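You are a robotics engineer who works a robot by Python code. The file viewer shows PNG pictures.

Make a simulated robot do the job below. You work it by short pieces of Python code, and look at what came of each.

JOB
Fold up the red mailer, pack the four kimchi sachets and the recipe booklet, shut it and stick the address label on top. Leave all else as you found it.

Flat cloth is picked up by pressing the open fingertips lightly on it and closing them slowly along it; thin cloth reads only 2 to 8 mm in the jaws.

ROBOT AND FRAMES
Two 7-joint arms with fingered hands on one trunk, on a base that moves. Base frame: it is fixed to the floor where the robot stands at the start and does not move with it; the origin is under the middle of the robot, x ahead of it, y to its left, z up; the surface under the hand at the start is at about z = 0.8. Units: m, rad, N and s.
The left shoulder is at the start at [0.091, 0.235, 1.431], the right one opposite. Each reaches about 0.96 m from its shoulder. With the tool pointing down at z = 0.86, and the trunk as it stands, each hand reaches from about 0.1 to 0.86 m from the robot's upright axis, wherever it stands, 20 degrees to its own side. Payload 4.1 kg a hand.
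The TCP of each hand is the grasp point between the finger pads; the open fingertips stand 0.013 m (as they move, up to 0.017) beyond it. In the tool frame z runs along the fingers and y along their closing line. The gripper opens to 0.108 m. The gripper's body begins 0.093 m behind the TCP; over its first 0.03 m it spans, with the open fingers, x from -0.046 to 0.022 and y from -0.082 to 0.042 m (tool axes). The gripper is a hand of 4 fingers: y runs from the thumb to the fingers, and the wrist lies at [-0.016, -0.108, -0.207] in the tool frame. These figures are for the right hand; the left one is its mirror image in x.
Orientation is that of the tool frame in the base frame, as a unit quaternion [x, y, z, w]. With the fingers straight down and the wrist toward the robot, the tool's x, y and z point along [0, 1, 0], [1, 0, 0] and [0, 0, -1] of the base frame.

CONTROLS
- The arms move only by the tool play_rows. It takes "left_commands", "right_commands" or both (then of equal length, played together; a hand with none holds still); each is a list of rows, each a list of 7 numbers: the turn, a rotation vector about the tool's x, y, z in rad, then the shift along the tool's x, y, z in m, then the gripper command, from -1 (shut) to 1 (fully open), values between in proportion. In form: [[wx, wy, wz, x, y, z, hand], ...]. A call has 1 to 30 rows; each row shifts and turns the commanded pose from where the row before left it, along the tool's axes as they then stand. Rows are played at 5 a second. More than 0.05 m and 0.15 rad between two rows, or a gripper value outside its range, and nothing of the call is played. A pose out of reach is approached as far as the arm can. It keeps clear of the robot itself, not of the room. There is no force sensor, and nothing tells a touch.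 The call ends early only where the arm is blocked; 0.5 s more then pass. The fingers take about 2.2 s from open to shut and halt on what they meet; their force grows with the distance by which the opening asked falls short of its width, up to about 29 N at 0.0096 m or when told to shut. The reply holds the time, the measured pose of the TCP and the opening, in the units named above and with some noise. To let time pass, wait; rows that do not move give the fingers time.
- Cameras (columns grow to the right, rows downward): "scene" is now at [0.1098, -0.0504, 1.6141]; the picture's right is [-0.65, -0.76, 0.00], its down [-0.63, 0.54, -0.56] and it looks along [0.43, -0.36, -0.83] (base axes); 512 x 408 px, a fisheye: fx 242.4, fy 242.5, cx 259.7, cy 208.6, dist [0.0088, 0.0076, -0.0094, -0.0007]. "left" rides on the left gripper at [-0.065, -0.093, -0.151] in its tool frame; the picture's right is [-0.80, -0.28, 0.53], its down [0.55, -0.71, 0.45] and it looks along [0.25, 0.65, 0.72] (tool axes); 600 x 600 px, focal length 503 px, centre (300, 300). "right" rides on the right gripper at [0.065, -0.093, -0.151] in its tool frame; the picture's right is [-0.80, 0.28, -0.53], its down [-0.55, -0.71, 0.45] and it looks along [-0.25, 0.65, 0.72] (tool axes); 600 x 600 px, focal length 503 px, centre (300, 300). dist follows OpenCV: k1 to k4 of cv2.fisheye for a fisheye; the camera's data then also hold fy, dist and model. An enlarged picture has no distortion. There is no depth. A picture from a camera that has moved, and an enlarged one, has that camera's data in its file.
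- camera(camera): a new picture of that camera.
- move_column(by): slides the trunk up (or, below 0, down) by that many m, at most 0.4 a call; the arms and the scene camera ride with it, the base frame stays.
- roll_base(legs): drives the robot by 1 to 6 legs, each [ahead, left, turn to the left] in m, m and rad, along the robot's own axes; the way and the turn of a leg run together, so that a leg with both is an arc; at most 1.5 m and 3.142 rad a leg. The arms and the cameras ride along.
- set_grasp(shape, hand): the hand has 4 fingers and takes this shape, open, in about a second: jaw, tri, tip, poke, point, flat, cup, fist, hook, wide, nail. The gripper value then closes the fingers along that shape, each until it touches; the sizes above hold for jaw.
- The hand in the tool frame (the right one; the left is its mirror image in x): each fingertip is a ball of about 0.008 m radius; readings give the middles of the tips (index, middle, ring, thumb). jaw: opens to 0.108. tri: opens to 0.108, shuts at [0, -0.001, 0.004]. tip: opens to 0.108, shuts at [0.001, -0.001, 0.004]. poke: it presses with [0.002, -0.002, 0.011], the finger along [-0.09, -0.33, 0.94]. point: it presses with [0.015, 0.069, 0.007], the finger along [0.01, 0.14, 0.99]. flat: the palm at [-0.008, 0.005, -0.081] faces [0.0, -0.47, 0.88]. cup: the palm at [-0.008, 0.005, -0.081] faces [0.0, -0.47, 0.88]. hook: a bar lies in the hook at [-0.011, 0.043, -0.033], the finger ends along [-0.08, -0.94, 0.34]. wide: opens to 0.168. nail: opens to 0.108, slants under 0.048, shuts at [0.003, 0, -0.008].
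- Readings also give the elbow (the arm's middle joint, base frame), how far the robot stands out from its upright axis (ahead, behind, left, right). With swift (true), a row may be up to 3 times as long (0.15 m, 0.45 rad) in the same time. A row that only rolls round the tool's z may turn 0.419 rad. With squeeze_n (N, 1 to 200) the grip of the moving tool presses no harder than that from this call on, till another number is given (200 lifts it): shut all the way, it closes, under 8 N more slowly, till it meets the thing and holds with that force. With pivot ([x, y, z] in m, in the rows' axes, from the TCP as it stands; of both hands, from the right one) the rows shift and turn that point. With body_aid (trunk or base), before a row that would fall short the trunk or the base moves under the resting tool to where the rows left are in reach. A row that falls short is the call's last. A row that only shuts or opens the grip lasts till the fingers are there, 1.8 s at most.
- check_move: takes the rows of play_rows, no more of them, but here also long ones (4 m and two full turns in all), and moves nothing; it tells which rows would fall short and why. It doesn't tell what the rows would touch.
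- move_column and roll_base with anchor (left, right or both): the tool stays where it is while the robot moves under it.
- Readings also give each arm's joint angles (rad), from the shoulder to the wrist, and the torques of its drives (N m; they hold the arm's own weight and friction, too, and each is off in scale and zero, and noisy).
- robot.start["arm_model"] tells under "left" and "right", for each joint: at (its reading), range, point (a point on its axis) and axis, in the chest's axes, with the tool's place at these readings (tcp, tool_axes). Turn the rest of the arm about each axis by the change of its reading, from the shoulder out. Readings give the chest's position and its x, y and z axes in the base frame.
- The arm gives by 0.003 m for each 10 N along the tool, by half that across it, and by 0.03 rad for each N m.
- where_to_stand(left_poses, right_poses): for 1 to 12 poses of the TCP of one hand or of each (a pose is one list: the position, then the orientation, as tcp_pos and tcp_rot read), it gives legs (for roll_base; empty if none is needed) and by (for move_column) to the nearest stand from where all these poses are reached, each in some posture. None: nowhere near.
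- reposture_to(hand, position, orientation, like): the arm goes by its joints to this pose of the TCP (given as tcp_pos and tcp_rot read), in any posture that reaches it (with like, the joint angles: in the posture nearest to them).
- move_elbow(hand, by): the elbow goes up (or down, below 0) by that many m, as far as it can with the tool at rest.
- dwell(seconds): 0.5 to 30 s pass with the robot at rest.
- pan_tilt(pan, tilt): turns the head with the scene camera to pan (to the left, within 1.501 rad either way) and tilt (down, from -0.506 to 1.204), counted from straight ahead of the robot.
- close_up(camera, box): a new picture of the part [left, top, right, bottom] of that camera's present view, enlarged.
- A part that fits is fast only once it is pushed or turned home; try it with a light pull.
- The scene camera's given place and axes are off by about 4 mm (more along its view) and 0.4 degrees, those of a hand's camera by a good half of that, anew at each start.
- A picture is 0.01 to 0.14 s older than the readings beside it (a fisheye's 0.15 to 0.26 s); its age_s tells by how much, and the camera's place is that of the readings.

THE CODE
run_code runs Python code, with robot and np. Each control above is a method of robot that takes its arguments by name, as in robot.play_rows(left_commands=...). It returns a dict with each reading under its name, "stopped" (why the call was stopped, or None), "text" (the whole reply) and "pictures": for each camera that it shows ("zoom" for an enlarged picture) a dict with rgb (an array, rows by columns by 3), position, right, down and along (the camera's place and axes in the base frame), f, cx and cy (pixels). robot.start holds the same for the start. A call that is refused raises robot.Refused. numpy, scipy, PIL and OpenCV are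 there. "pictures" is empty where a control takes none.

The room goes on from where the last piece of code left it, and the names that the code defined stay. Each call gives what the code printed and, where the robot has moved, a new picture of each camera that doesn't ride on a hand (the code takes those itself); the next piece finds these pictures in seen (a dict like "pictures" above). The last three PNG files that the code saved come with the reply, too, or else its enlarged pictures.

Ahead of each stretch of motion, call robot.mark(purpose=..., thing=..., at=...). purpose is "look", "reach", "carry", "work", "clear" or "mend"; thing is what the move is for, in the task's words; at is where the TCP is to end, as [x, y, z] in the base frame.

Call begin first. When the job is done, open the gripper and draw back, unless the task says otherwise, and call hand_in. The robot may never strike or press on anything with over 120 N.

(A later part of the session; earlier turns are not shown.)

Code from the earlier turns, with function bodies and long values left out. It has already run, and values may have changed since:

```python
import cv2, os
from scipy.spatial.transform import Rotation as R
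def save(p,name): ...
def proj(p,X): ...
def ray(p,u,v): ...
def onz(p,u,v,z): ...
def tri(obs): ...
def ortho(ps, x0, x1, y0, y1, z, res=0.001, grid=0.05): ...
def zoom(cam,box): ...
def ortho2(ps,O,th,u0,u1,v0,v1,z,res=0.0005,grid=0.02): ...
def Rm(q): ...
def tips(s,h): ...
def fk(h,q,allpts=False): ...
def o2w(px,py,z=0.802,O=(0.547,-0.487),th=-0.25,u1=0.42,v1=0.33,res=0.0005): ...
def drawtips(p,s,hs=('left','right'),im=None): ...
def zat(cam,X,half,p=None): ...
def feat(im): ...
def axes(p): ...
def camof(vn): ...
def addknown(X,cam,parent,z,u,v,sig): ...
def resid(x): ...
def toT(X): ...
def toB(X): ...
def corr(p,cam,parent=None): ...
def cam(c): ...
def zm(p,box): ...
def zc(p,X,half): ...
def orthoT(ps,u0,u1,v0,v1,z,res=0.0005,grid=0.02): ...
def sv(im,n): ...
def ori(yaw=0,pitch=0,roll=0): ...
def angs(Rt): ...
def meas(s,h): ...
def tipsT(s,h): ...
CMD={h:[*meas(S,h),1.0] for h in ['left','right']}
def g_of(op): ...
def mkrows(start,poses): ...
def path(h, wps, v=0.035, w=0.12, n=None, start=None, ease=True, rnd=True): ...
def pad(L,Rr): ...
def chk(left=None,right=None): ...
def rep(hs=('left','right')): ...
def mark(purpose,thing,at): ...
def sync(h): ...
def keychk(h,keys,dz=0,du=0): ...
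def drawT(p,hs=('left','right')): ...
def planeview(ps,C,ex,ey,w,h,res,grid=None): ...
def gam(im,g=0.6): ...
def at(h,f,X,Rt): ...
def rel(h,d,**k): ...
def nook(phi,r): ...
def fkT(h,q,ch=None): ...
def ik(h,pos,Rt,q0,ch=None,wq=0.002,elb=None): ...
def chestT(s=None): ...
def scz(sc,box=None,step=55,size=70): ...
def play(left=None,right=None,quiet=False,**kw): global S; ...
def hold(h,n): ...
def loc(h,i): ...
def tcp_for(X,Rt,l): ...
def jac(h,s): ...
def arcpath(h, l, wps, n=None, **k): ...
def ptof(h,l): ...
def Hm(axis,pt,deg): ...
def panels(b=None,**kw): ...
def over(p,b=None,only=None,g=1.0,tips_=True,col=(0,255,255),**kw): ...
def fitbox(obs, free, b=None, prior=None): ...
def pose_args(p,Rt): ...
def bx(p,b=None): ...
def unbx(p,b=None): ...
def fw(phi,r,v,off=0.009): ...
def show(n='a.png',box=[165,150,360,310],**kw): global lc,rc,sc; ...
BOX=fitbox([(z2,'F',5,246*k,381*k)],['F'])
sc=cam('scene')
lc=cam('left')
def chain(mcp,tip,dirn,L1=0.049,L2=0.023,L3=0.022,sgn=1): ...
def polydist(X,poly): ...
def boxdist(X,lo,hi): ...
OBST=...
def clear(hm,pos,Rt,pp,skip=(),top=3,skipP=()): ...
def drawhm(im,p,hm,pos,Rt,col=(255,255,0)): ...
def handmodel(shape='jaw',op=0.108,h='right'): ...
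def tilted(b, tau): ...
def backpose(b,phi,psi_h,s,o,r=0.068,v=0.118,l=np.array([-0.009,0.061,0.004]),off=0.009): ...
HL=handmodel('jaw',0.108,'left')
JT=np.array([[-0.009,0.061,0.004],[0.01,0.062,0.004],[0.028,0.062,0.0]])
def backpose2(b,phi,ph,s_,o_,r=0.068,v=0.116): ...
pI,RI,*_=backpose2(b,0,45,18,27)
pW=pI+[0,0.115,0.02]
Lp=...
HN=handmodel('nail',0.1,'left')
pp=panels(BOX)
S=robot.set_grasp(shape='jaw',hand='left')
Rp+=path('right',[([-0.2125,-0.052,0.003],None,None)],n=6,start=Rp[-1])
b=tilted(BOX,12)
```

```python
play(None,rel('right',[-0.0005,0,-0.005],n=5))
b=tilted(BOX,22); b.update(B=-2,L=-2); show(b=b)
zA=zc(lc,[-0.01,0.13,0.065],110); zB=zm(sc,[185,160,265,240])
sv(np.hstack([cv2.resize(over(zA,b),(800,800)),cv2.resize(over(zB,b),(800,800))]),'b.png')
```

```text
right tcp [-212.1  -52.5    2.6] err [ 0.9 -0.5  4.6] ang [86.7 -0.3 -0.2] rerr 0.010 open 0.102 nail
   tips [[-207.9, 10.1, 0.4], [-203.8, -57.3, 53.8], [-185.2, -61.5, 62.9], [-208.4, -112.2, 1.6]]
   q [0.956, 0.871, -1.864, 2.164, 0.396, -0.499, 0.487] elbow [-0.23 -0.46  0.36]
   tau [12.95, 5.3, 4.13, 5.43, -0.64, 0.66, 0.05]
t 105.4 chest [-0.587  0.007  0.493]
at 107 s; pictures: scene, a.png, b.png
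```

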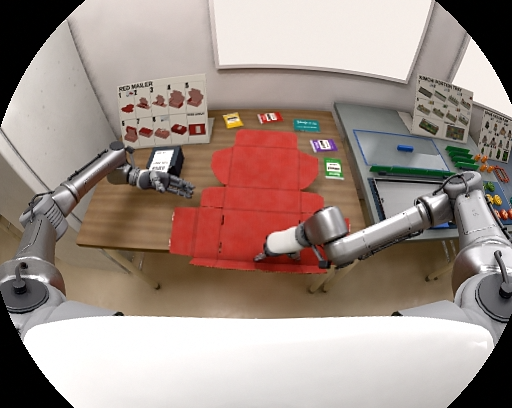

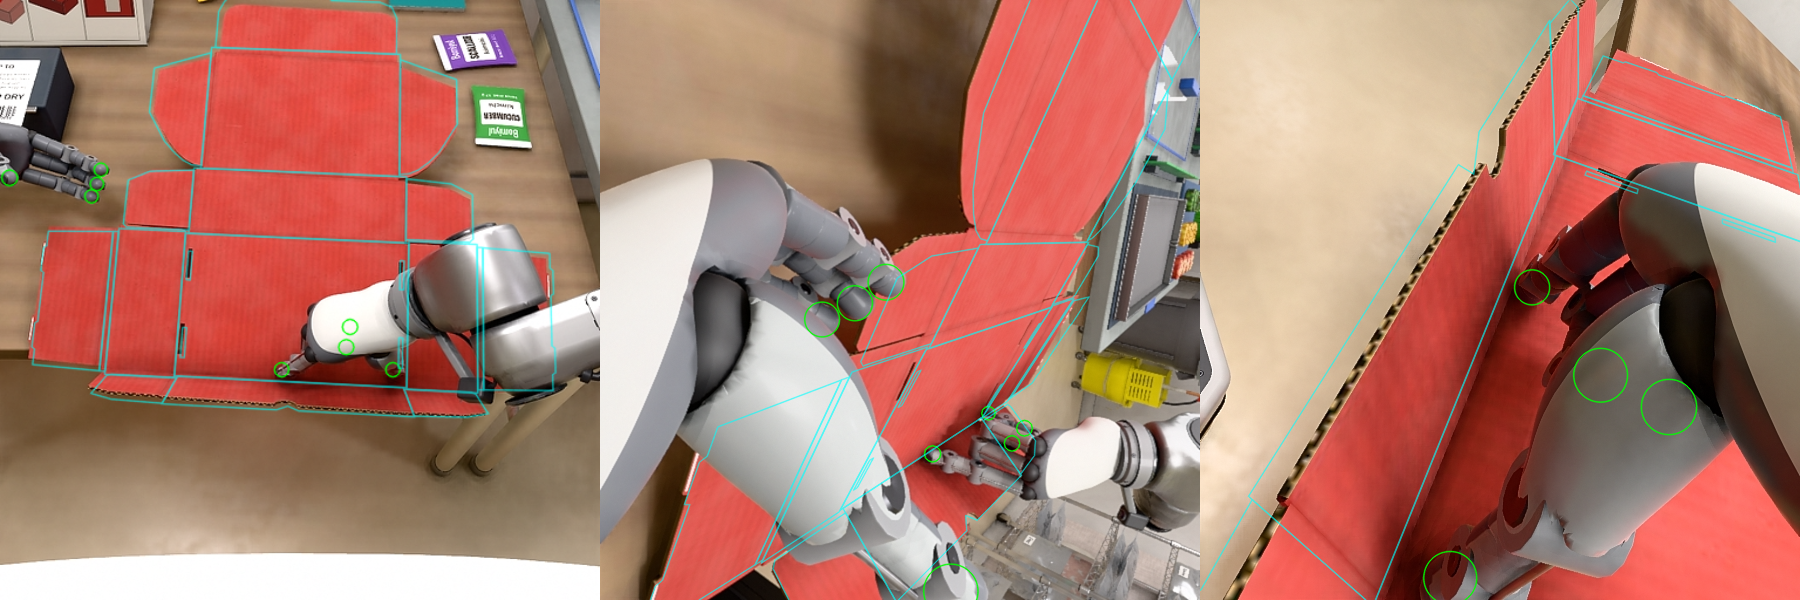

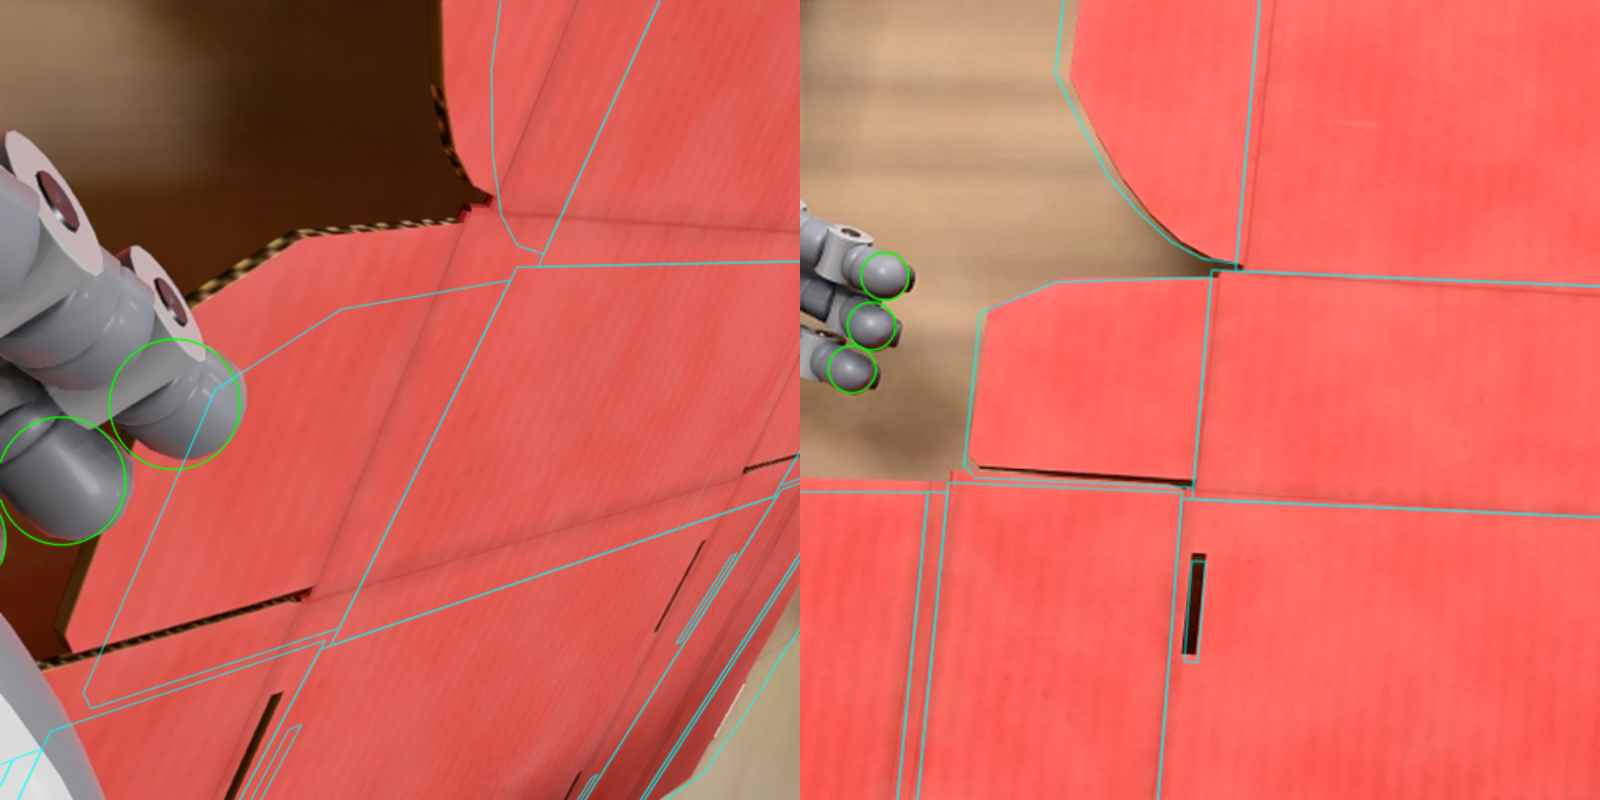

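```python
ka=600/800; kb=512/800
ob=[('eBL',5,(465,222),(421,279)),('eBL',0,(310,588),(395,480)),('eBL',4,(300,236),(262,283)),('eBL',1,(75,655),(180,466))]
obs=[]
for n,i,a,c_ in ob:
    X,e=tri([(zA,a[0]*ka,a[1]*ka),(zB,c_[0]*kb,c_[1]*kb)]); print(i,(X*1000).round(1),np.round(e,4),(panels(b)[n][i]*1000).round(1))
    obs+=[(zA,n,i,a[0]*ka,a[1]*ka),(zB,n,i,c_[0]*kb,c_[1]*kb)]
b2=fitbox(obs,['u','v','z','th','B'],dict(b,tilt=20))
p_,Rt,*_=backpose2(b2,b2['B'],45,18,27); print(p_,clear(HL,p_+[0,0,-0.008],Rt,panels(b2),top=3))
```

```text
5 [ 19.9 113.1  64. ] [0.0004 0.0004] [ 11.6 114.6  75. ]
0 [-50.2 119.2  43.7] [0.0003 0.0003] [-56.9 118.2  50.1]
4 [ 19.2 167.2  64.2] [0.0014 0.0014] [ 10.6 167.3  73.7]
1 [-45.6 191.   46.1] [0.0002 0.0002] [-53.1 191.1  50.1]
{'u': -0.1386, 'v': -0.001, 'z': 0.0151, 'th': -4.0, 'B': -4.3} res mm [0.6 0.9 1.5 0.2 1.3 1.8 1.4 0.4]
[-0.02124657  0.13972985  0.0914393 ] [(1.5, 'r0', 'table'), (8.1, 'i2', 'B'), (10.6, 'i2', 'eBL')]
at 107 s; pictures: none, as the robot has not moved
```

```python
p_,Rt,*_=backpose2(b2,b2['B'],40,16,22); pI=p_+[0,0,-0.003]
Lp=path('left',[(pI+[0,0.108,0.001],Rt,None),(pI,Rt,None)],v=0.02)
print([clear(HL,p,R_,panels(b2),top=2) for p,R_,g in Lp[::2]])
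mark('reach','red mailer: back wall',pI)
play(Lp,rel('right',[0,0,-0.0012],n=2))
show(b=b2)
zA=zc(lc,tipsT(S,'left')[0],150); zB=zm(sc,[185,160,265,240])
sv(np.hstack([cv2.resize(over(zA,b2,g=0.7),(800,800)),cv2.resize(over(zB,b2),(800,800))]),'b.png')
```

```text
[[(24.2, 'i2', 'eBL'), (26.1, 'r2', 'bL')], [(6.8, 'i2', 'eBL'), (9.7, 'r0', 'table')], [(1.6, 'i2', 'eBL'), (9.3, 'r0', 'table')], [(2.7, 'i2', 'eBL'), (9.0, 'i2', 'B')], [(3.3, 'i2', 'B'), (6.0, 'i2', 'eBL')]]
left tcp [-19.4 134.8  91.6] err [ 2.2 -0.5 -0.2] ang [ 65.3 -99.1 -38. ] rerr 0.006 open 0.1021 jaw
   tips [[14.5, 105.2, 49.5], [2.0, 110.7, 38.1], [-8.2, 118.7, 26.8], [-54.7, 160.2, 134.3]]
   q [0.733, 0.803, -0.988, 1.265, 2.417, -1.082, 0.703] elbow [-0.26  0.47  0.31]
   tau [21.82, 10.71, 9.87, 3.15, 0.59, 0.07, -0.22]
right tcp [-214.   -52.1    1.7] err [-1.  -0.1  4.9] ang [86.8 -0.3 -0.2] rerr 0.010 open 0.0996 nail
   tips [[-210.1, 8.2, -1.7], [-205.7, -56.9, 52.9], [-187.0, -61.1, 62.0], [-210.2, -111.8, 0.7]]
   q [0.953, 0.869, -1.864, 2.161, 0.396, -0.499, 0.485] elbow [-0.23 -0.46  0.36]
   tau [12.9, 6.88, 4.72, 4.88, -0.59, 0.51, -0.02]
t 109.4 chest [-0.587  0.007  0.493]
at 111 s; pictures: scene, a.png, b.png
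```

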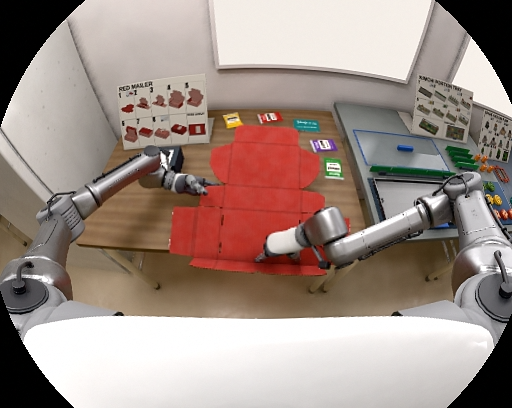

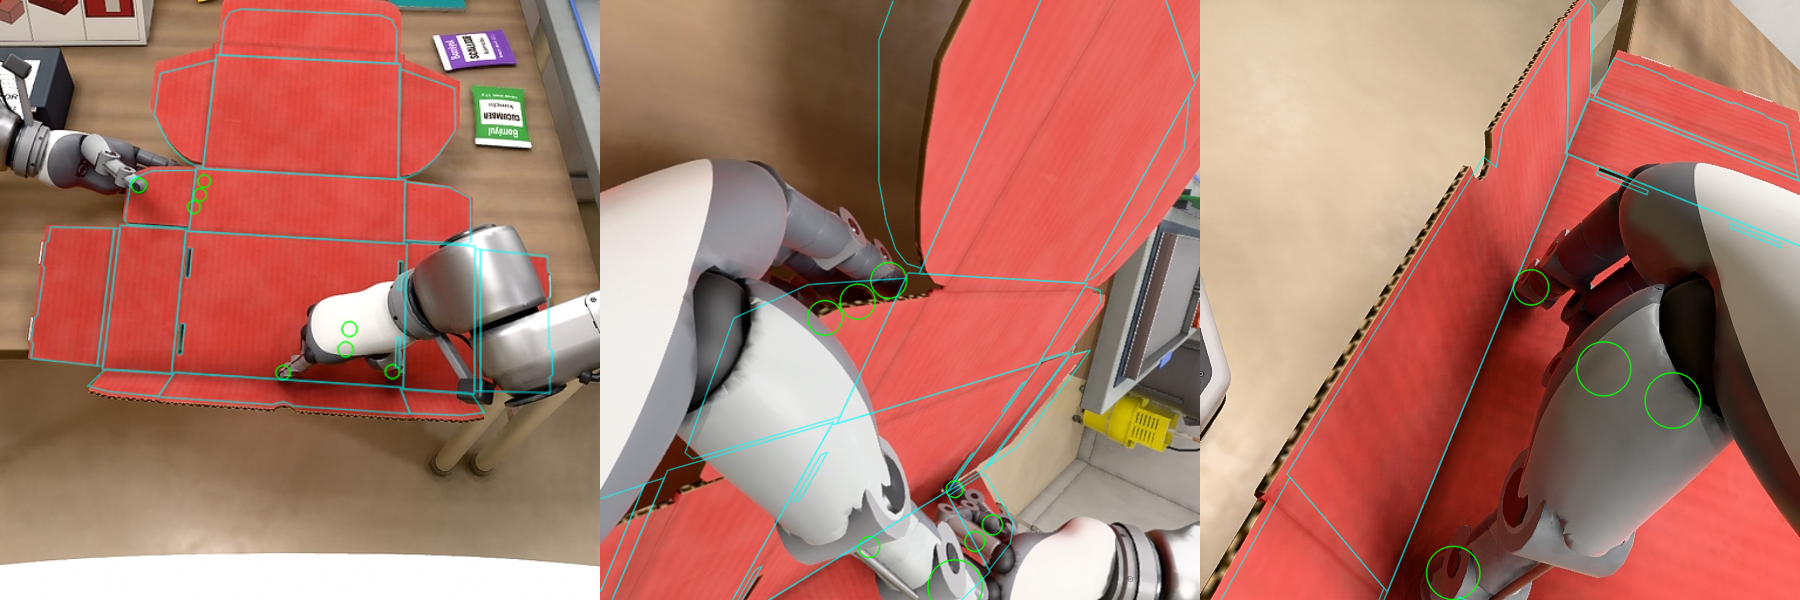

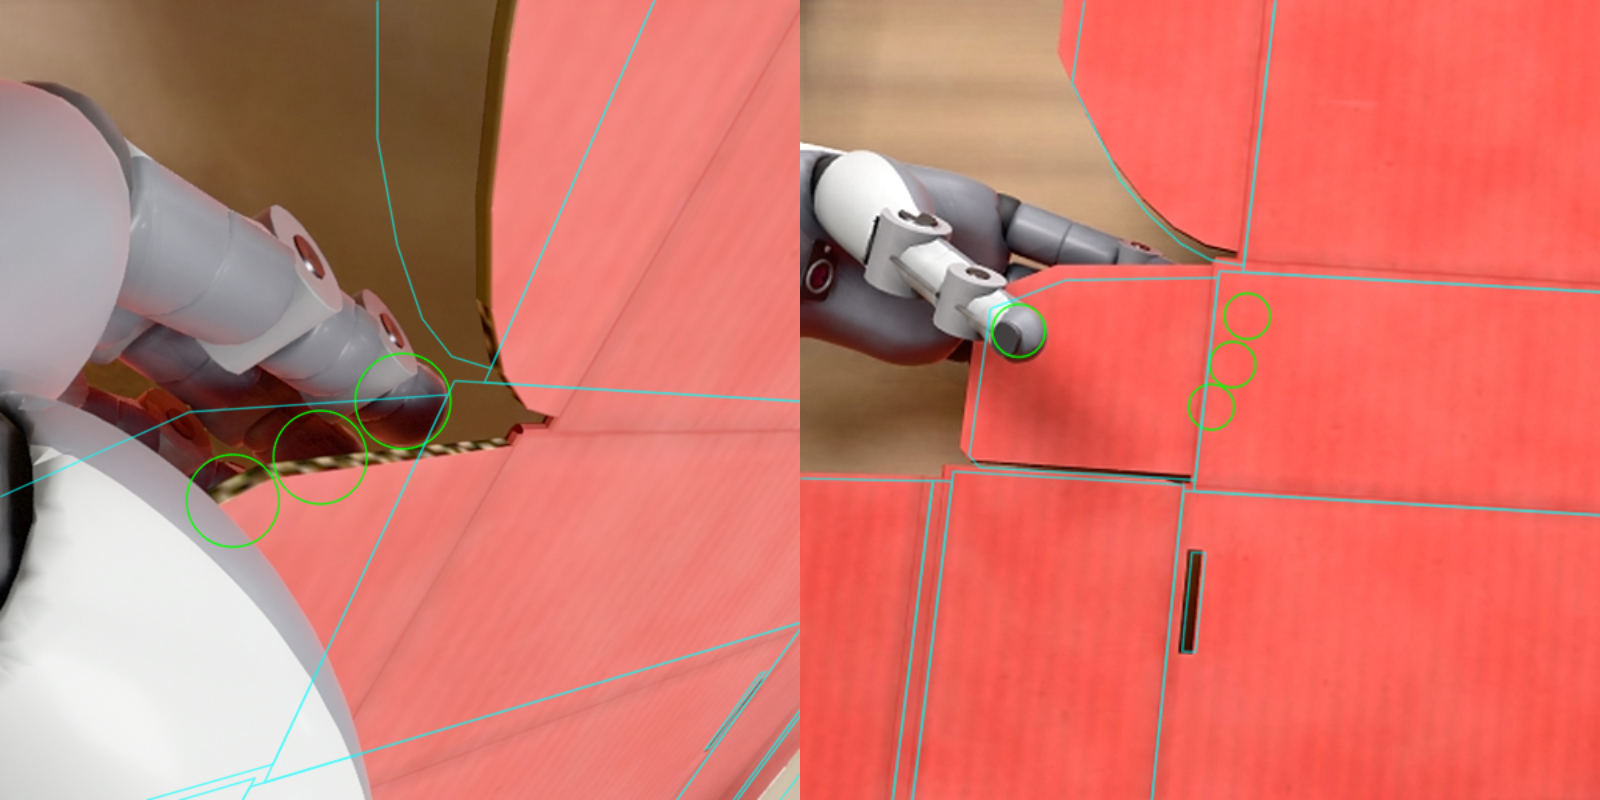

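```python
BOX.update(u=-0.1365,v=-0.001,th=-3.7)
def rtip(d,tau,pre):
    a=np.radians(tau); return np.array([-0.185+d*np.cos(a)-0.0088*np.sin(a)-0.004,-0.048,d*np.sin(a)+0.0088*np.cos(a)+0.0027-pre])
RK=[(-0.012,19,0.003),(0.005,18,0.002),(0.03,17,0.002),(0.04,15,0.003),(0.04,11,0.006),(0.04,5,0.008),(0.04,0,0.010)]
LK=[None,None,None,(15,5,43,17,25),(11,18,50,22,30),(5,36,58,27,36),(0,52,66,31,41)]
NN=[3,3,4,2,3,3,3]
Rp=[];Lp=[];cr=CMD['right'];cl=CMD['left']
for rk,lk,n in zip(RK,LK,NN):
    a=path('right',[(rtip(*rk),None,None)],n=n,start=cr,ease=False); cr=a[-1]; Rp+=a
    if lk is None: a=[tuple(cl)]*n
    else:
        p_,Rt,*_=backpose2(tilted(BOX,lk[0]),*lk[1:]); a=path('left',[(p_,Rt,None)],n=n,start=cl,ease=False)
        print(lk,clear(HL,p_,Rt,panels(tilted(BOX,lk[0]),B=lk[1]),skip=('i2',),top=2),(p_+Rt@JT[0]).round(3))
    cl=a[-1]; Lp+=a
mark('work','red mailer: back wall',Lp[-1][0])
play(Lp,Rp)
show(B=50)
```

```text
(15, 5, 43, 17, 25) [(6.0, 'r0', 'table'), (7.5, 'i1', 'eBL')] [0.014 0.105 0.049]
(11, 18, 50, 22, 30) [(6.8, 'm2', 'B'), (7.0, 'm2', 'eBL')] [0.013 0.106 0.051]
(5, 36, 58, 27, 36) [(5.4, 'm2', 'B'), (5.4, 'm2', 'eBL')] [0.008 0.106 0.05 ]
(0, 52, 66, 31, 41) [(4.3, 'm2', 'B'), (4.3, 'm2', 'eBL')] [0.001 0.106 0.049]
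left tcp [-28.1 150.6  80.4] err [2.3 0.6 0.5] ang [ 30.9 -81.6 -51.3] rerr 0.014 open 0.1024 jaw
   tips [[2.0, 110.0, 49.9], [-1.6, 117.7, 34.4], [-4.2, 128.3, 21.1], [-63.1, 189.3, 112.0]]
   q [0.829, 0.672, -0.951, 1.026, 2.255, -1.396, 0.302] elbow [-0.22  0.42  0.31]
   tau [25.29, 6.49, 8.04, 5.93, 2.05, -2.21, -0.38]
right tcp [-154.1  -44.9   14.4] err [-5.1  3.1 12.9] ang [87.2  0.9 -0.1] rerr 0.015 open 0.0964 nail
   tips [[-152.4, 12.6, 11.1], [-145.7, -50.7, 65.4], [-127.0, -55.0, 74.5], [-149.9, -104.8, 12.3]]
   q [1.11, 0.843, -1.904, 2.054, 0.585, -0.354, 0.424] elbow [-0.2  -0.45  0.4 ]
   tau [13.52, 9.06, 0.55, -7.67, -0.23, -3.23, -0.82]
t 115.7 chest [-0.588  0.006  0.494]
at 116 s; pictures: scene, a.png
```

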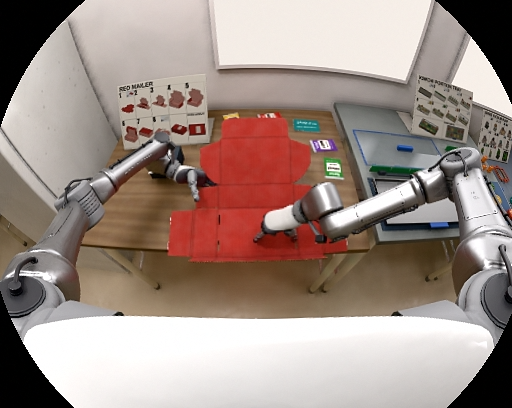

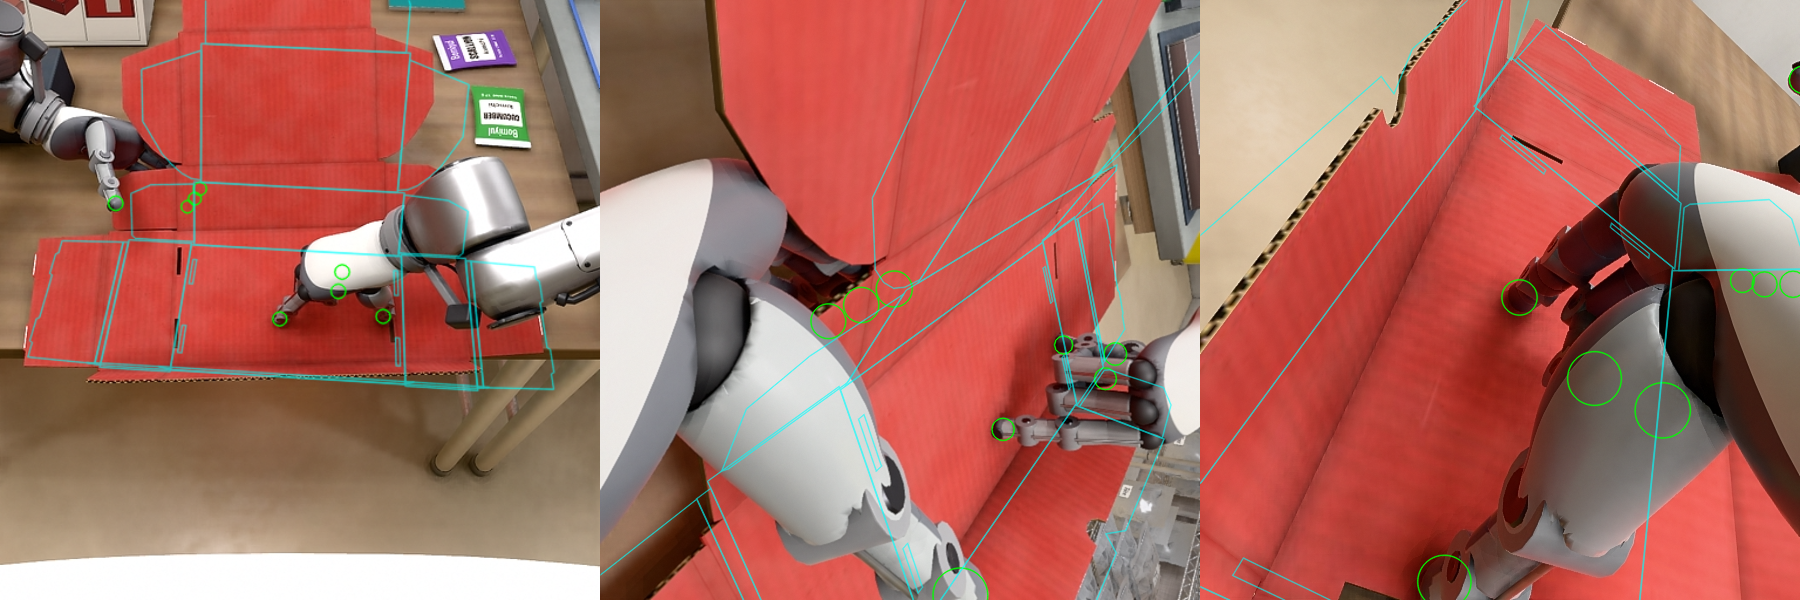

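```python
zA=zm(sc,[165,170,265,270]); zB=zm(sc,[255,170,355,270])
sv(np.hstack([cv2.resize(drawT(zA),(900,900)),cv2.resize(drawT(zB),(900,900))]),'a.png')
```

```text
at 118 s; pictures: a.png
```

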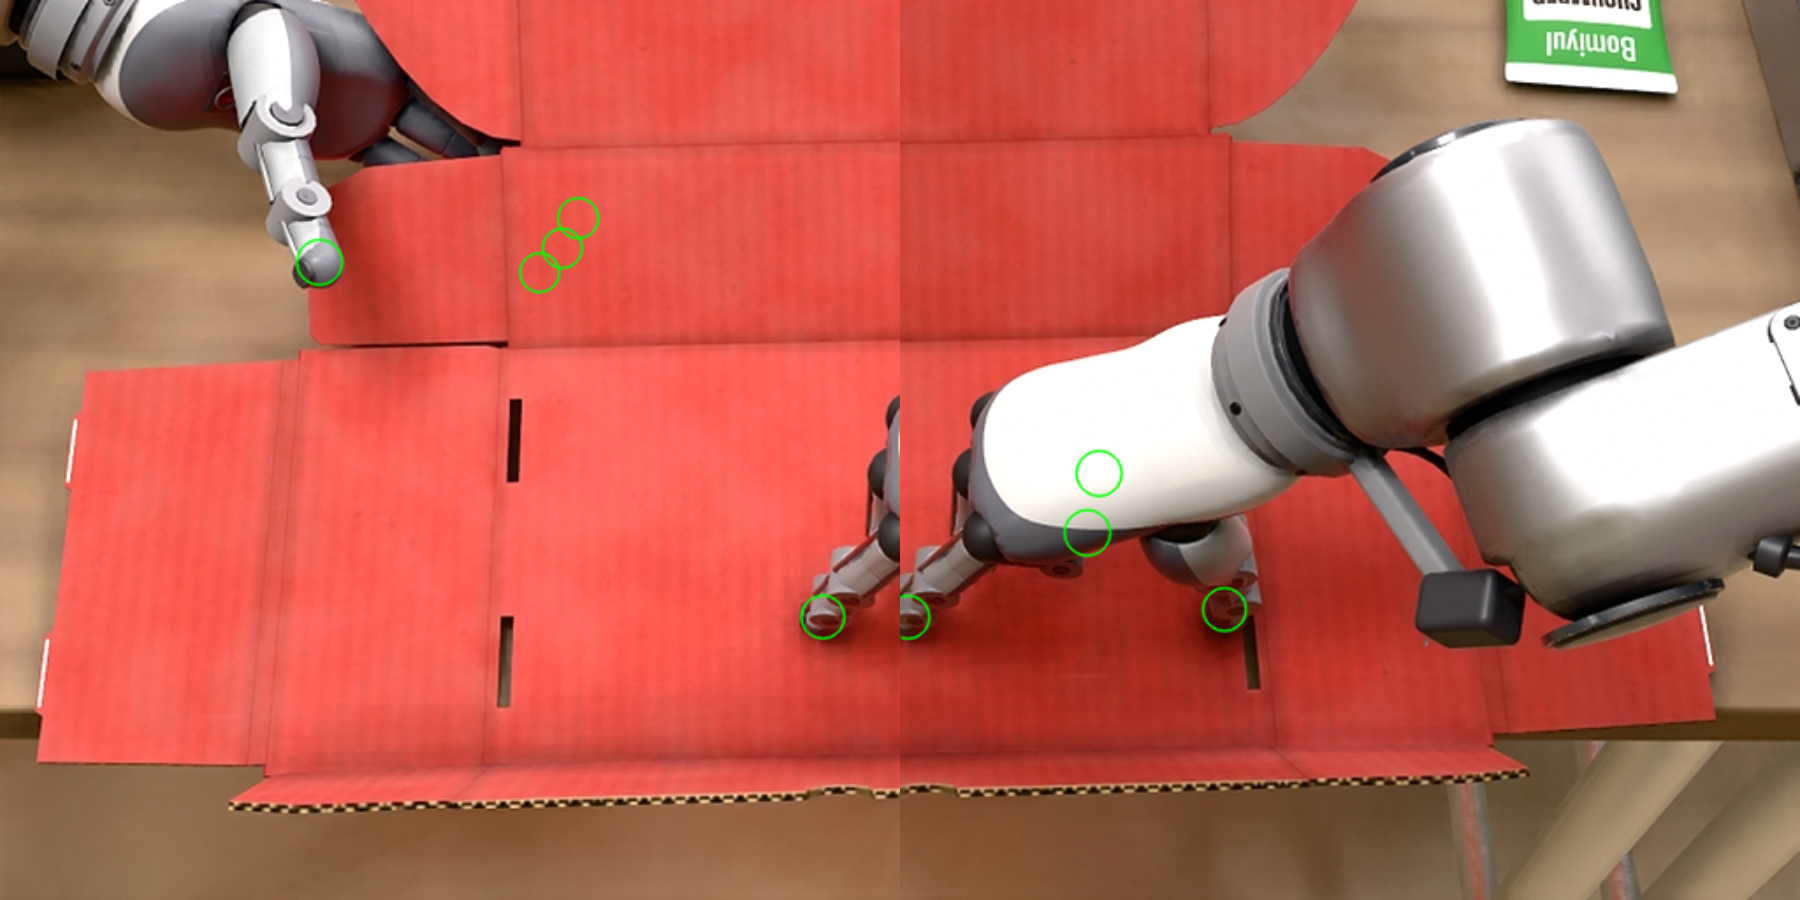

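```python
_pan=panels
def panels(b=None,**kw):
    b=dict(b or BOX,**kw); o=_pan(b)
    if b.get('roll',0):
        c0=np.array([b['u'],b['v'],b['z']]); Q=R.from_rotvec(R.from_euler('ZY',[b['th'],-b['tilt']],degrees=True).apply([np.radians(b['roll']),0,0]))
        o={k_:Q.apply(v_-c0)+c0 for k_,v_ in o.items()}
    return o
BOX['roll']=0
k9=512/900
def O9(z,n,i,u,v): return (z,n,i,(u%900)*k9,v*k9)
obs=[O9(zA,'bL',1,38,761),O9(zA,'bL',10,87,373),O9(zA,'sL',1,265,776),O9(zA,'sL',2,300,351),O9(zA,'slotLb',0,519,481),O9(zA,'slotLb',1,521,399),O9(zA,'slotLf',1,510,707),
O9(zA,'B',1,502,149),O9(zB,'B',2,1229,135),O9(zB,'bR',1,1714,719),O9(zB,'sR',1,1493,746),O9(zB,'F',5,1310,779),O9(zA,'eFL',3,229,803),O9(zB,'eFR',3,1529,772),(lc,'B',1,280,263),(lc,'B',2,513,115)]
b3=fitbox(obs,['u','v','z','th','tilt','roll','B','F'],dict(BOX,B=45,th=2))
show(b=b3)
pp=panels(b3)['B']; n=np.cross(pp[1]-pp[0],pp[3]-pp[0]); n/=np.linalg.norm(n); er=(pp[1]-pp[0])/0.0795
print((tipsT(S,'left')-pp[0])@n,(tipsT(S,'left')-pp[0])@er)
```

```text
{'u': -0.1219, 'v': 0.0089, 'z': 0.014, 'th': 1.4, 'tilt': 11.8, 'roll': -1.3, 'B': 22.6, 'F': 71.4} res mm [1.8 1.2 0.6 1.  0.7 0.8 0.1 2.  3.4 2.  0.6 1.9 1.1 1.2 3.6 5.2]
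[ 0.00943765  0.02017602  0.02953067 -0.0791173 ] [0.05012436 0.03867389 0.02927352 0.03374184]
at 120 s; pictures: a.png
```

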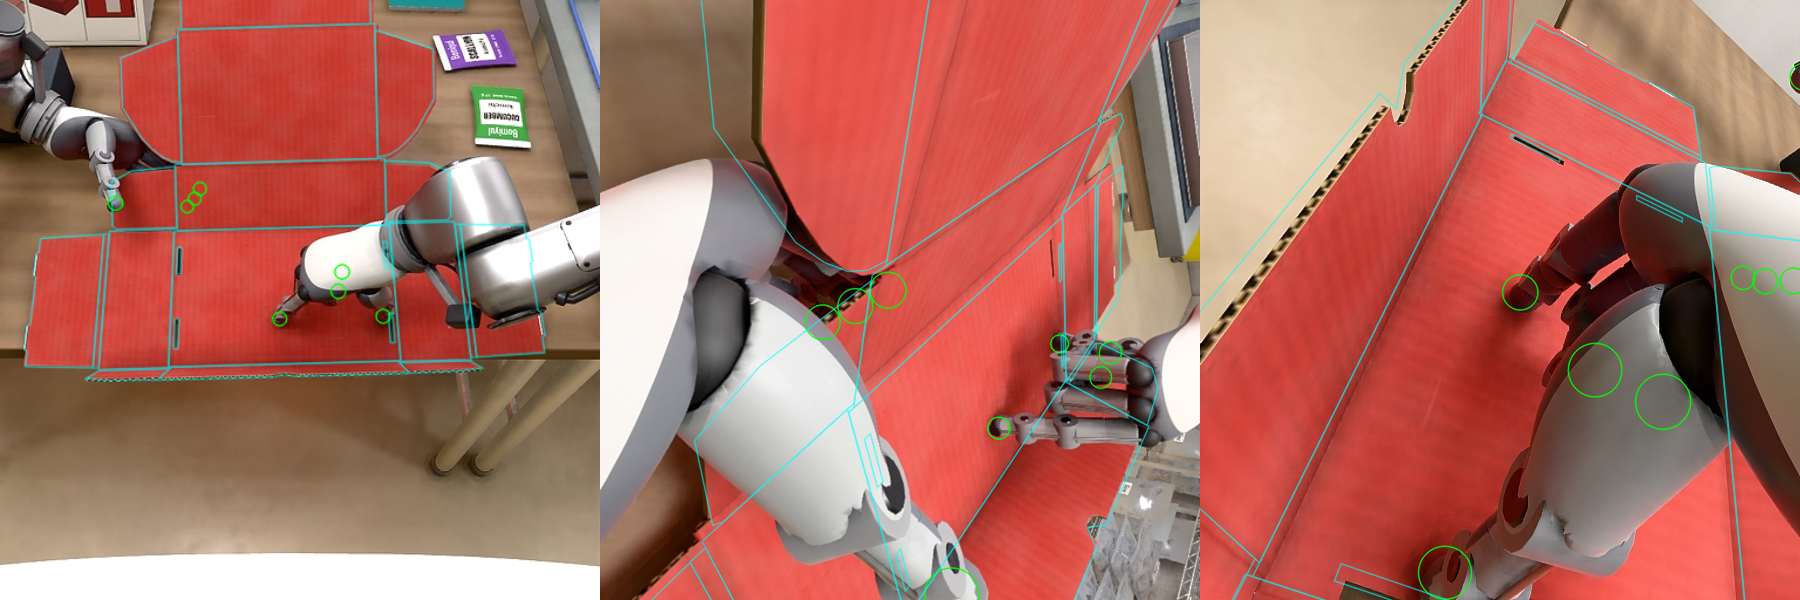

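```python
lc=cam('left'); rc=cam('right')
zC=zc(lc,[-0.02,-0.1,0.03],110); zD=zc(lc,[0.03,0.14,0.08],130)
sv(np.hstack([gam(zC['rgb'],0.7),gam(zD['rgb'],0.7),gam(rc['rgb'],0.8)]),'a.png')
```

```text
at 122 s; pictures: a.png
```

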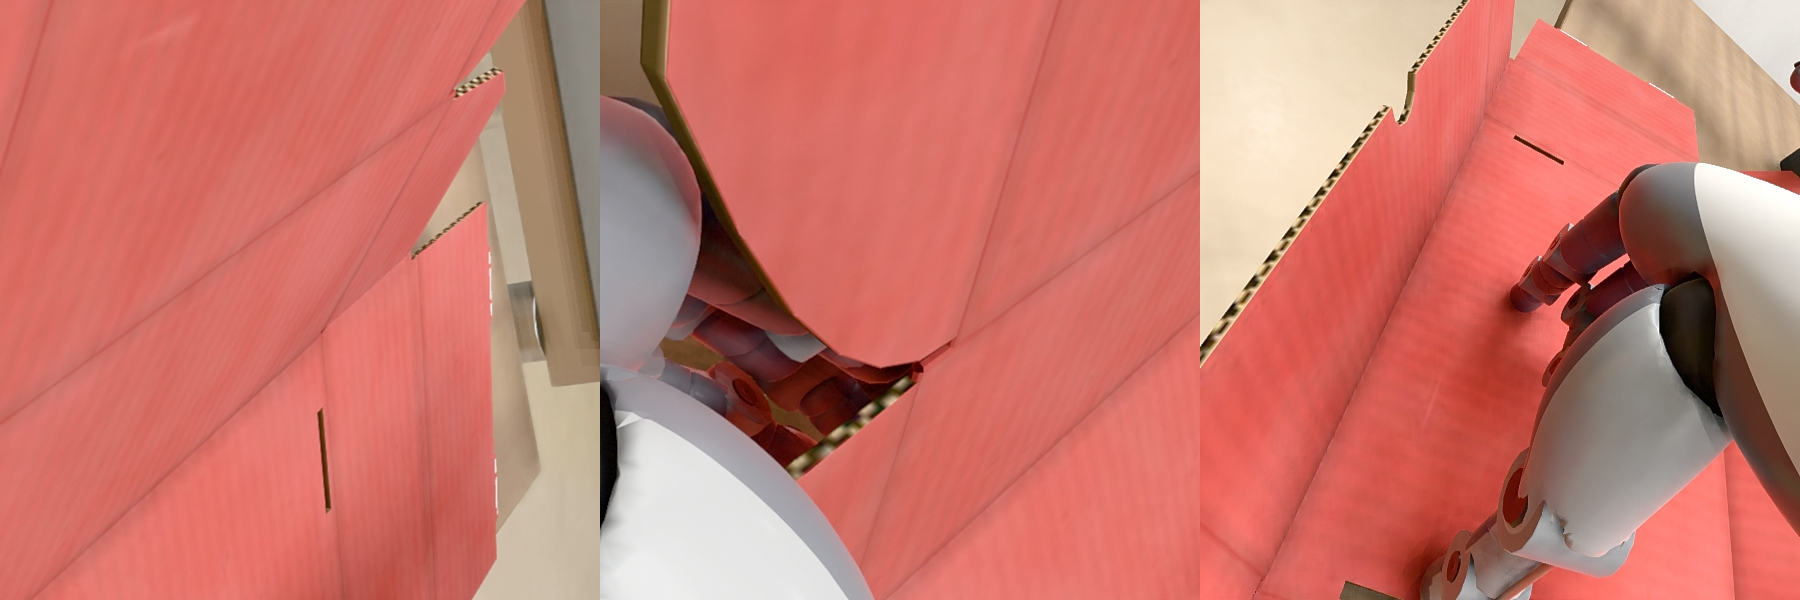

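```python
obs2=obs[:-2]+[(zC,'slotRb',1,319,410),(zC,'slotRb',0,326,512),(zC,'base',1,323,332),(zC,'bR',10,486,203),(zC,'bR',1,497,560),(zD,'B',1,322,366),(zD,'L',0,356,342),(zD,'dL',5,66,76),(rc,'slotLf',1,314,138),(rc,'slotLf',0,362,164),(rc,'bL',1,336,19)]
b3=fitbox(obs2,['u','v','z','th','tilt','roll','B','F','L','dL','sL','sR'],dict(b3,tilt=5))
pp=panels(b3)['B']; n=np.cross(pp[1]-pp[0],pp[3]-pp[0]); n/=np.linalg.norm(n); er=(pp[1]-pp[0])/0.0795
print((tipsT(S,'left')-pp[0])@n,(tipsT(S,'left')-pp[0])@er,unbx(tipsT(S,'left'),b3)[:,1],unbx(tipsT(S,'right'),b3))
print(clear(HL,*meas(S,'left'),panels(b3),top=5))
```

```text
{'u': -0.1199, 'v': 0.0087, 'z': 0.0107, 'th': 1.6, 'tilt': 9.8, 'roll': -0.0, 'B': 30.1, 'F': 68.3, 'L': -8.4, 'dL': 10.3, 'sL': -0.7, 'sR': 0.6} res mm [0.6 1.3 1.1 0.9 1.  0.9 1.1 1.3 1.  0.6 1.5 1.7 0.8 1.4 2.1 1.6 2.1 0.9
 1.1 1.4 2.  0.  1.5 1.1 0.4]
[ 0.00991698  0.01970634  0.02837375 -0.07800127] [0.0502107  0.03773594 0.02741094 0.04163029] [0.0979216  0.10578227 0.11645187 0.17896588] [[-0.03186302  0.00479607  0.00593863]
 [-0.0177583  -0.05866943  0.05860064]
 [ 0.00208542 -0.06345203  0.06439836]
 [-0.03233042 -0.11263063  0.00722699]]
[(2.7, 'i2', 'B'), (10.7, 'palm', 'dL'), (11.9, 'r0', 'table'), (14.8, 'i1', 'L'), (15.2, 'i0', 'eBL')]
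at 122 s; pictures: none, as the robot has not moved
```

```python
BOX.update(u=-0.119,v=0.0087,th=1.6,F=70)
Lp=[];cl=CMD['left']
for lk,r_,n in [((8,38,66,28,42),0.062,3),((4,55,72,30,46),0.068,3),((0,73,82,30,51),0.069,3),((0,90,95,30,55),0.069,3)]:
    p_,Rt,*_=backpose2(tilted(BOX,lk[0]),*lk[1:],r=r_,v=0.112); a=path('left',[(p_,Rt,None)],n=n,start=cl,ease=False); cl=a[-1]; Lp+=a
    print(lk,clear(HL,p_,Rt,panels(tilted(BOX,lk[0]),B=lk[1],L=-6),skip=('i2',),top=3),(p_+Rt@JT[0]).round(3))
mark('work','red mailer: back wall',Lp[-1][0])
play(Lp); rep(['right'])
show(B=88,box=[165,130,360,300])
```

```text
(8, 38, 66, 28, 42) [(6.1, 'm2', 'B'), (6.9, 'm2', 'eBL'), (13.5, 'i1', 'dL')] [0.007 0.124 0.06 ]
(4, 55, 72, 30, 46) [(4.1, 'm2', 'B'), (4.8, 'm2', 'eBL'), (14.7, 'i1', 'dL')] [0.001 0.124 0.065]
(0, 73, 82, 30, 51) [(2.9, 'm2', 'B'), (3.7, 'm2', 'eBL'), (16.7, 'i1', 'dL')] [-0.012  0.124  0.064]
(0, 90, 95, 30, 55) [(1.7, 'm2', 'B'), (2.6, 'm2', 'eBL'), (18.4, 'i1', 'L')] [-0.032  0.123  0.07 ]
left tcp [-64.5 171.9  86.7] err [ 2.3 -0.1  1.2] ang [ -6.8 -45.1 -59.7] rerr 0.003 open 0.1021 jaw
   tips [[-37.4, 128.5, 72.7], [-27.6, 132.5, 55.2], [-23.8, 142.2, 41.5], [-103.0, 216.7, 101.5]]
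   q [0.726, 0.841, -0.915, 1.382, 2.194, -1.218, 0.059] elbow [-0.27  0.48  0.32]
   tau [21.19, 9.87, 9.62, 3.52, 0.94, -0.89, -0.31]
t 125.3 chest [-0.587  0.005  0.494]
right tcp [-150.9  -46.7    9.4] err [-1.9  1.3  7.9] ang [87.3  1.1 -0.1] rerr 0.018 open 0.096 nail
   tips [[-145.9, 8.9, 6.4], [-142.5, -52.7, 60.4], [-123.8, -56.9, 69.5], [-146.6, -104.6, 7.0]]
   q [1.107, 0.836, -1.909, 2.035, 0.586, -0.339, 0.415] elbow [-0.2  -0.44  0.4 ]
   tau [13.46, 8.33, 2.33, -1.36, -0.32, -1.67, -0.23]
t 125.3 chest [-0.587  0.005  0.494]
at 126 s; pictures: scene, a.png
```

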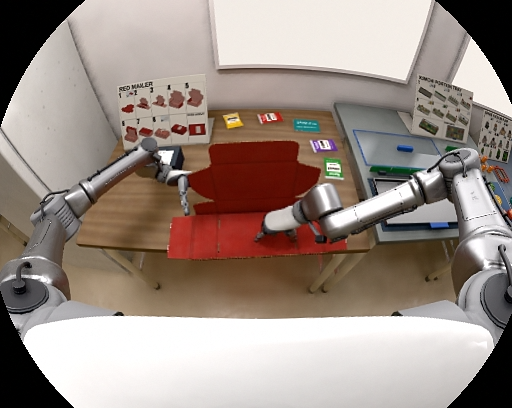

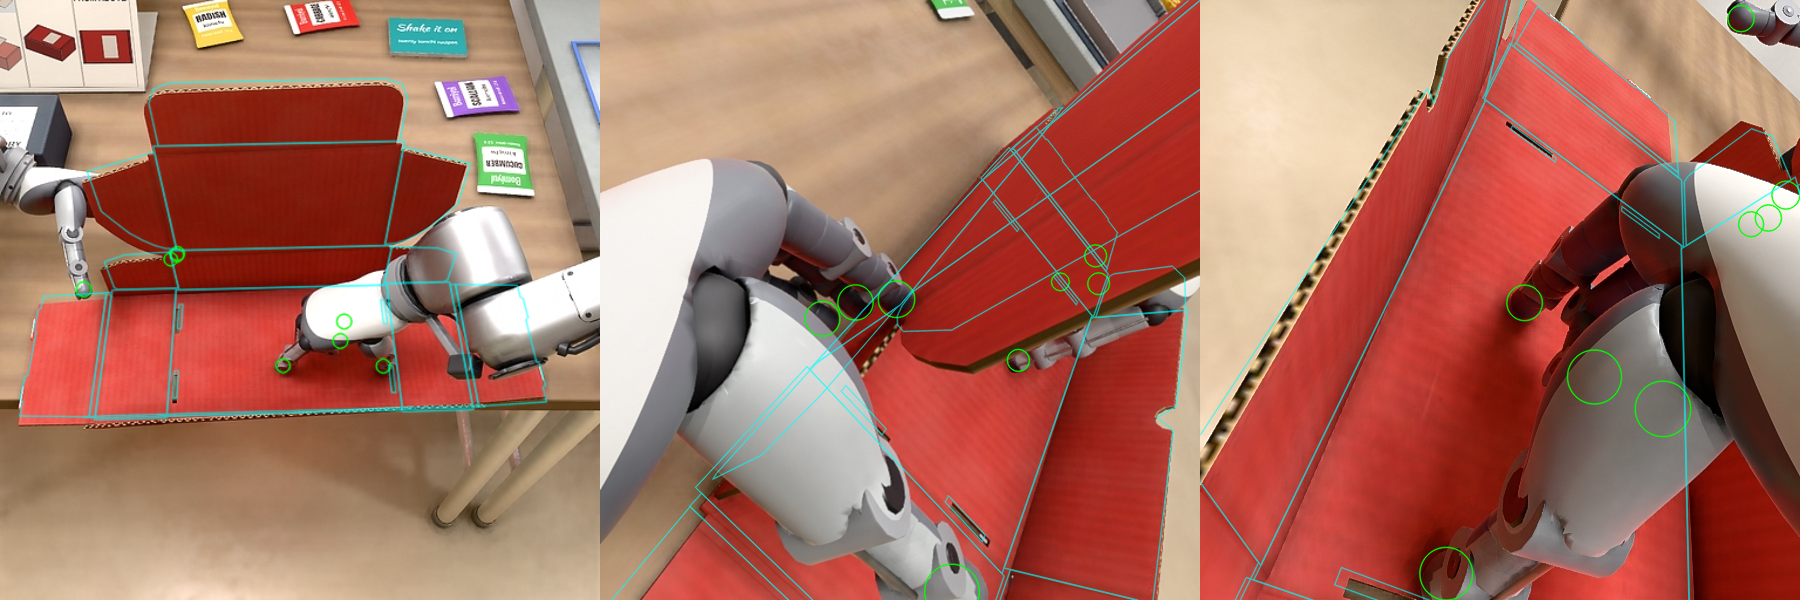

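```python
zS=zm(sc,[165,130,360,300]); k6=512/600
obs=[(zS,'bL',1,19*k6,424*k6),(zS,'bL',10,39*k6,303*k6),(zS,'bR',1,546*k6,401*k6),(rc,'slotLf',1,307,124),(rc,'slotLf',0,352,155),(zS,'L',0,173*k6,251*k6),(zS,'L',3,386*k6,245*k6),(zS,'L',1,154*k6,146*k6),(zS,'L',2,402*k6,144*k6)]
BOX=fitbox(obs,['u','v','th','B','L'],dict(BOX,B=90))
HR=handmodel('nail',0.1,'right'); print(unbx(tipsT(S,'right')).round(3))
piv=np.array([-0.003,0,0.003]); X0=ptof('right',piv); Rr0=CMD['right'][1]
for roll in (0,15,25,32,38):
    Rt=R.from_rotvec([0,-np.radians(roll),0]).as_matrix()@Rr0; p_=X0+[0,0,0.008]-Rt@piv
    mx=[f for f in range(90,145,2) if clear(HR,p_,Rt,{k_:v_ for k_,v_ in panels(B=f,L=3).items() if k_ in('B','L','T','dR','eBR')},top=9,skipP=())[1][0]>-50 and min(c[0] for c in clear(HR,p_,Rt,{k_:v_ for k_,v_ in panels(B=f,L=3).items() if k_ in('B','L','T','dR','eBR')},top=9) if c[2] not in OBST)>0]
    q,e,el=ik('right',p_,Rt,S['right_joint angles']); pts=fkT('right',q)[2]
    print(roll,max(mx) if mx else None,[c for c in clear(HR,p_,Rt,panels(B=max(mx)+2,L=3),top=5,skipP=('base',)) if c[2]!='table'][:3],q.round(2),round(e,4),pts[5].round(2),el.round(2))
```

```text
{'u': -0.1226, 'v': 0.0094, 'th': 2.4, 'B': 85.6, 'L': 2.7} res mm [1.7 2.8 0.9 2.  2.3 2.4 3.4 3.8 2.8]
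[[-0.023  0.     0.006]
 [-0.022 -0.061  0.06 ]
 [-0.004 -0.066  0.069]
 [-0.029 -0.113  0.007]]
0 102 [(-2.5, 'wrist', 'dR'), (5.9, 'wrist', 'L'), (6.8, 't2', 'sR')] [ 1.12  0.84 -1.92  2.02  0.6  -0.34  0.42] 0.0 [-0.14 -0.16  0.22] [-0.2  -0.44  0.4 ]
15 114 [(-0.2, 'wrist', 'dR'), (4.0, 'wrist', 'L'), (6.7, 't2', 'sR')] [ 0.87  0.86 -1.74  2.08  0.18 -0.54  0.45] 0.0 [-0.19 -0.16  0.21] [-0.25 -0.47  0.34]
25 122 [(-0.0, 'wrist', 'dR'), (0.9, 'wrist', 'L'), (2.9, 'wrist', 'T')] [ 0.73  0.86 -1.68  2.09 -0.08 -0.62  0.45] 0.0 [-0.23 -0.16  0.2 ] [-0.28 -0.47  0.31]
32 128 [(-1.9, 'wrist', 'L'), (-1.7, 'wrist', 'T'), (-0.4, 'wrist', 'dR')] [ 0.64  0.84 -1.64  2.07 -0.26 -0.66  0.45] 0.0 [-0.25 -0.16  0.19] [-0.3  -0.48  0.29]
38 132 [(-2.8, 'palm', 'F'), (-1.7, 'wrist', 'T'), (0.5, 'wrist', 'L')] [ 0.57  0.83 -1.61  2.04 -0.42 -0.67  0.46] 0.0001 [-0.27 -0.16  0.18] [-0.32 -0.48  0.27]
at 128 s; pictures: 424_zoom.png
```

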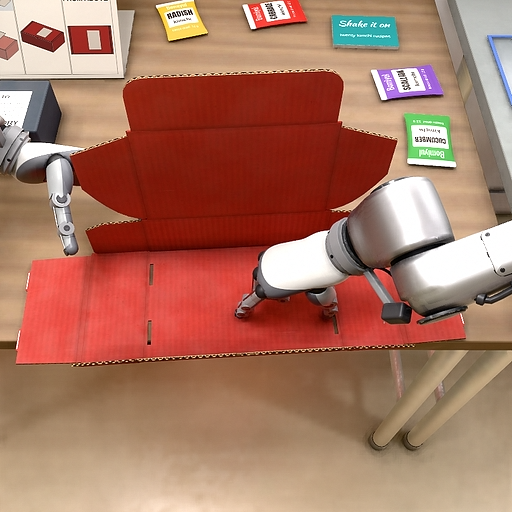

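```python
Rr=R.from_rotvec([0,-np.radians(32),0]).as_matrix()@Rr0
Rp=arcpath('right',piv,[(X0,Rr,None)],n=8)
Lp=hold('left',2);cl=CMD['left']
for lk,r_,n in [((0,103,108,30,57),0.067,4),((0,117,122,30,60),0.066,4)]:
    p_,Rt,*_=backpose2(BOX,*lk[1:],r=r_,v=0.110); a=path('left',[(p_,Rt,None)],n=n,start=cl,ease=False); cl=a[-1]; Lp+=a
mark('work','red mailer: back wall',Lp[-1][0])
play(Lp,Rp)
show(B=112,box=[165,150,360,320])
```

```text
left tcp [-102.6  172.2   68.6] err [ 0.9 -0.1  2.4] ang [-40.3  -8.5 -47.5] rerr 0.004 open 0.1015 jaw
   tips [[-73.8, 128.7, 66.2], [-58.1, 131.2, 53.2], [-48.5, 140.9, 42.7], [-141.5, 219.1, 68.3]]
   q [0.592, 0.984, -0.918, 1.763, 1.955, -0.888, -0.084] elbow [-0.32  0.53  0.33]
   tau [16.15, 10.56, 8.8, 2.95, -0.21, -0.21, -0.22]
right tcp [-153.4  -45.6    8. ] err [-3.2  2.4  8.5] ang [ 86.4   3.2 -32. ] rerr 0.018 open 0.0947 nail
   tips [[-148.3, 8.9, 7.5], [-173.3, -51.8, 55.7], [-162.2, -56.2, 73.2], [-148.7, -103.5, 7.9]]
   q [0.618, 0.84, -1.62, 2.072, -0.272, -0.644, 0.426] elbow [-0.31 -0.48  0.28]
   tau [8.45, 9.43, 2.06, 0.76, 0.8, -1.06, 0.06]
t 130.1 chest [-0.589  0.005  0.494]
at 130 s; pictures: scene, a.png
```

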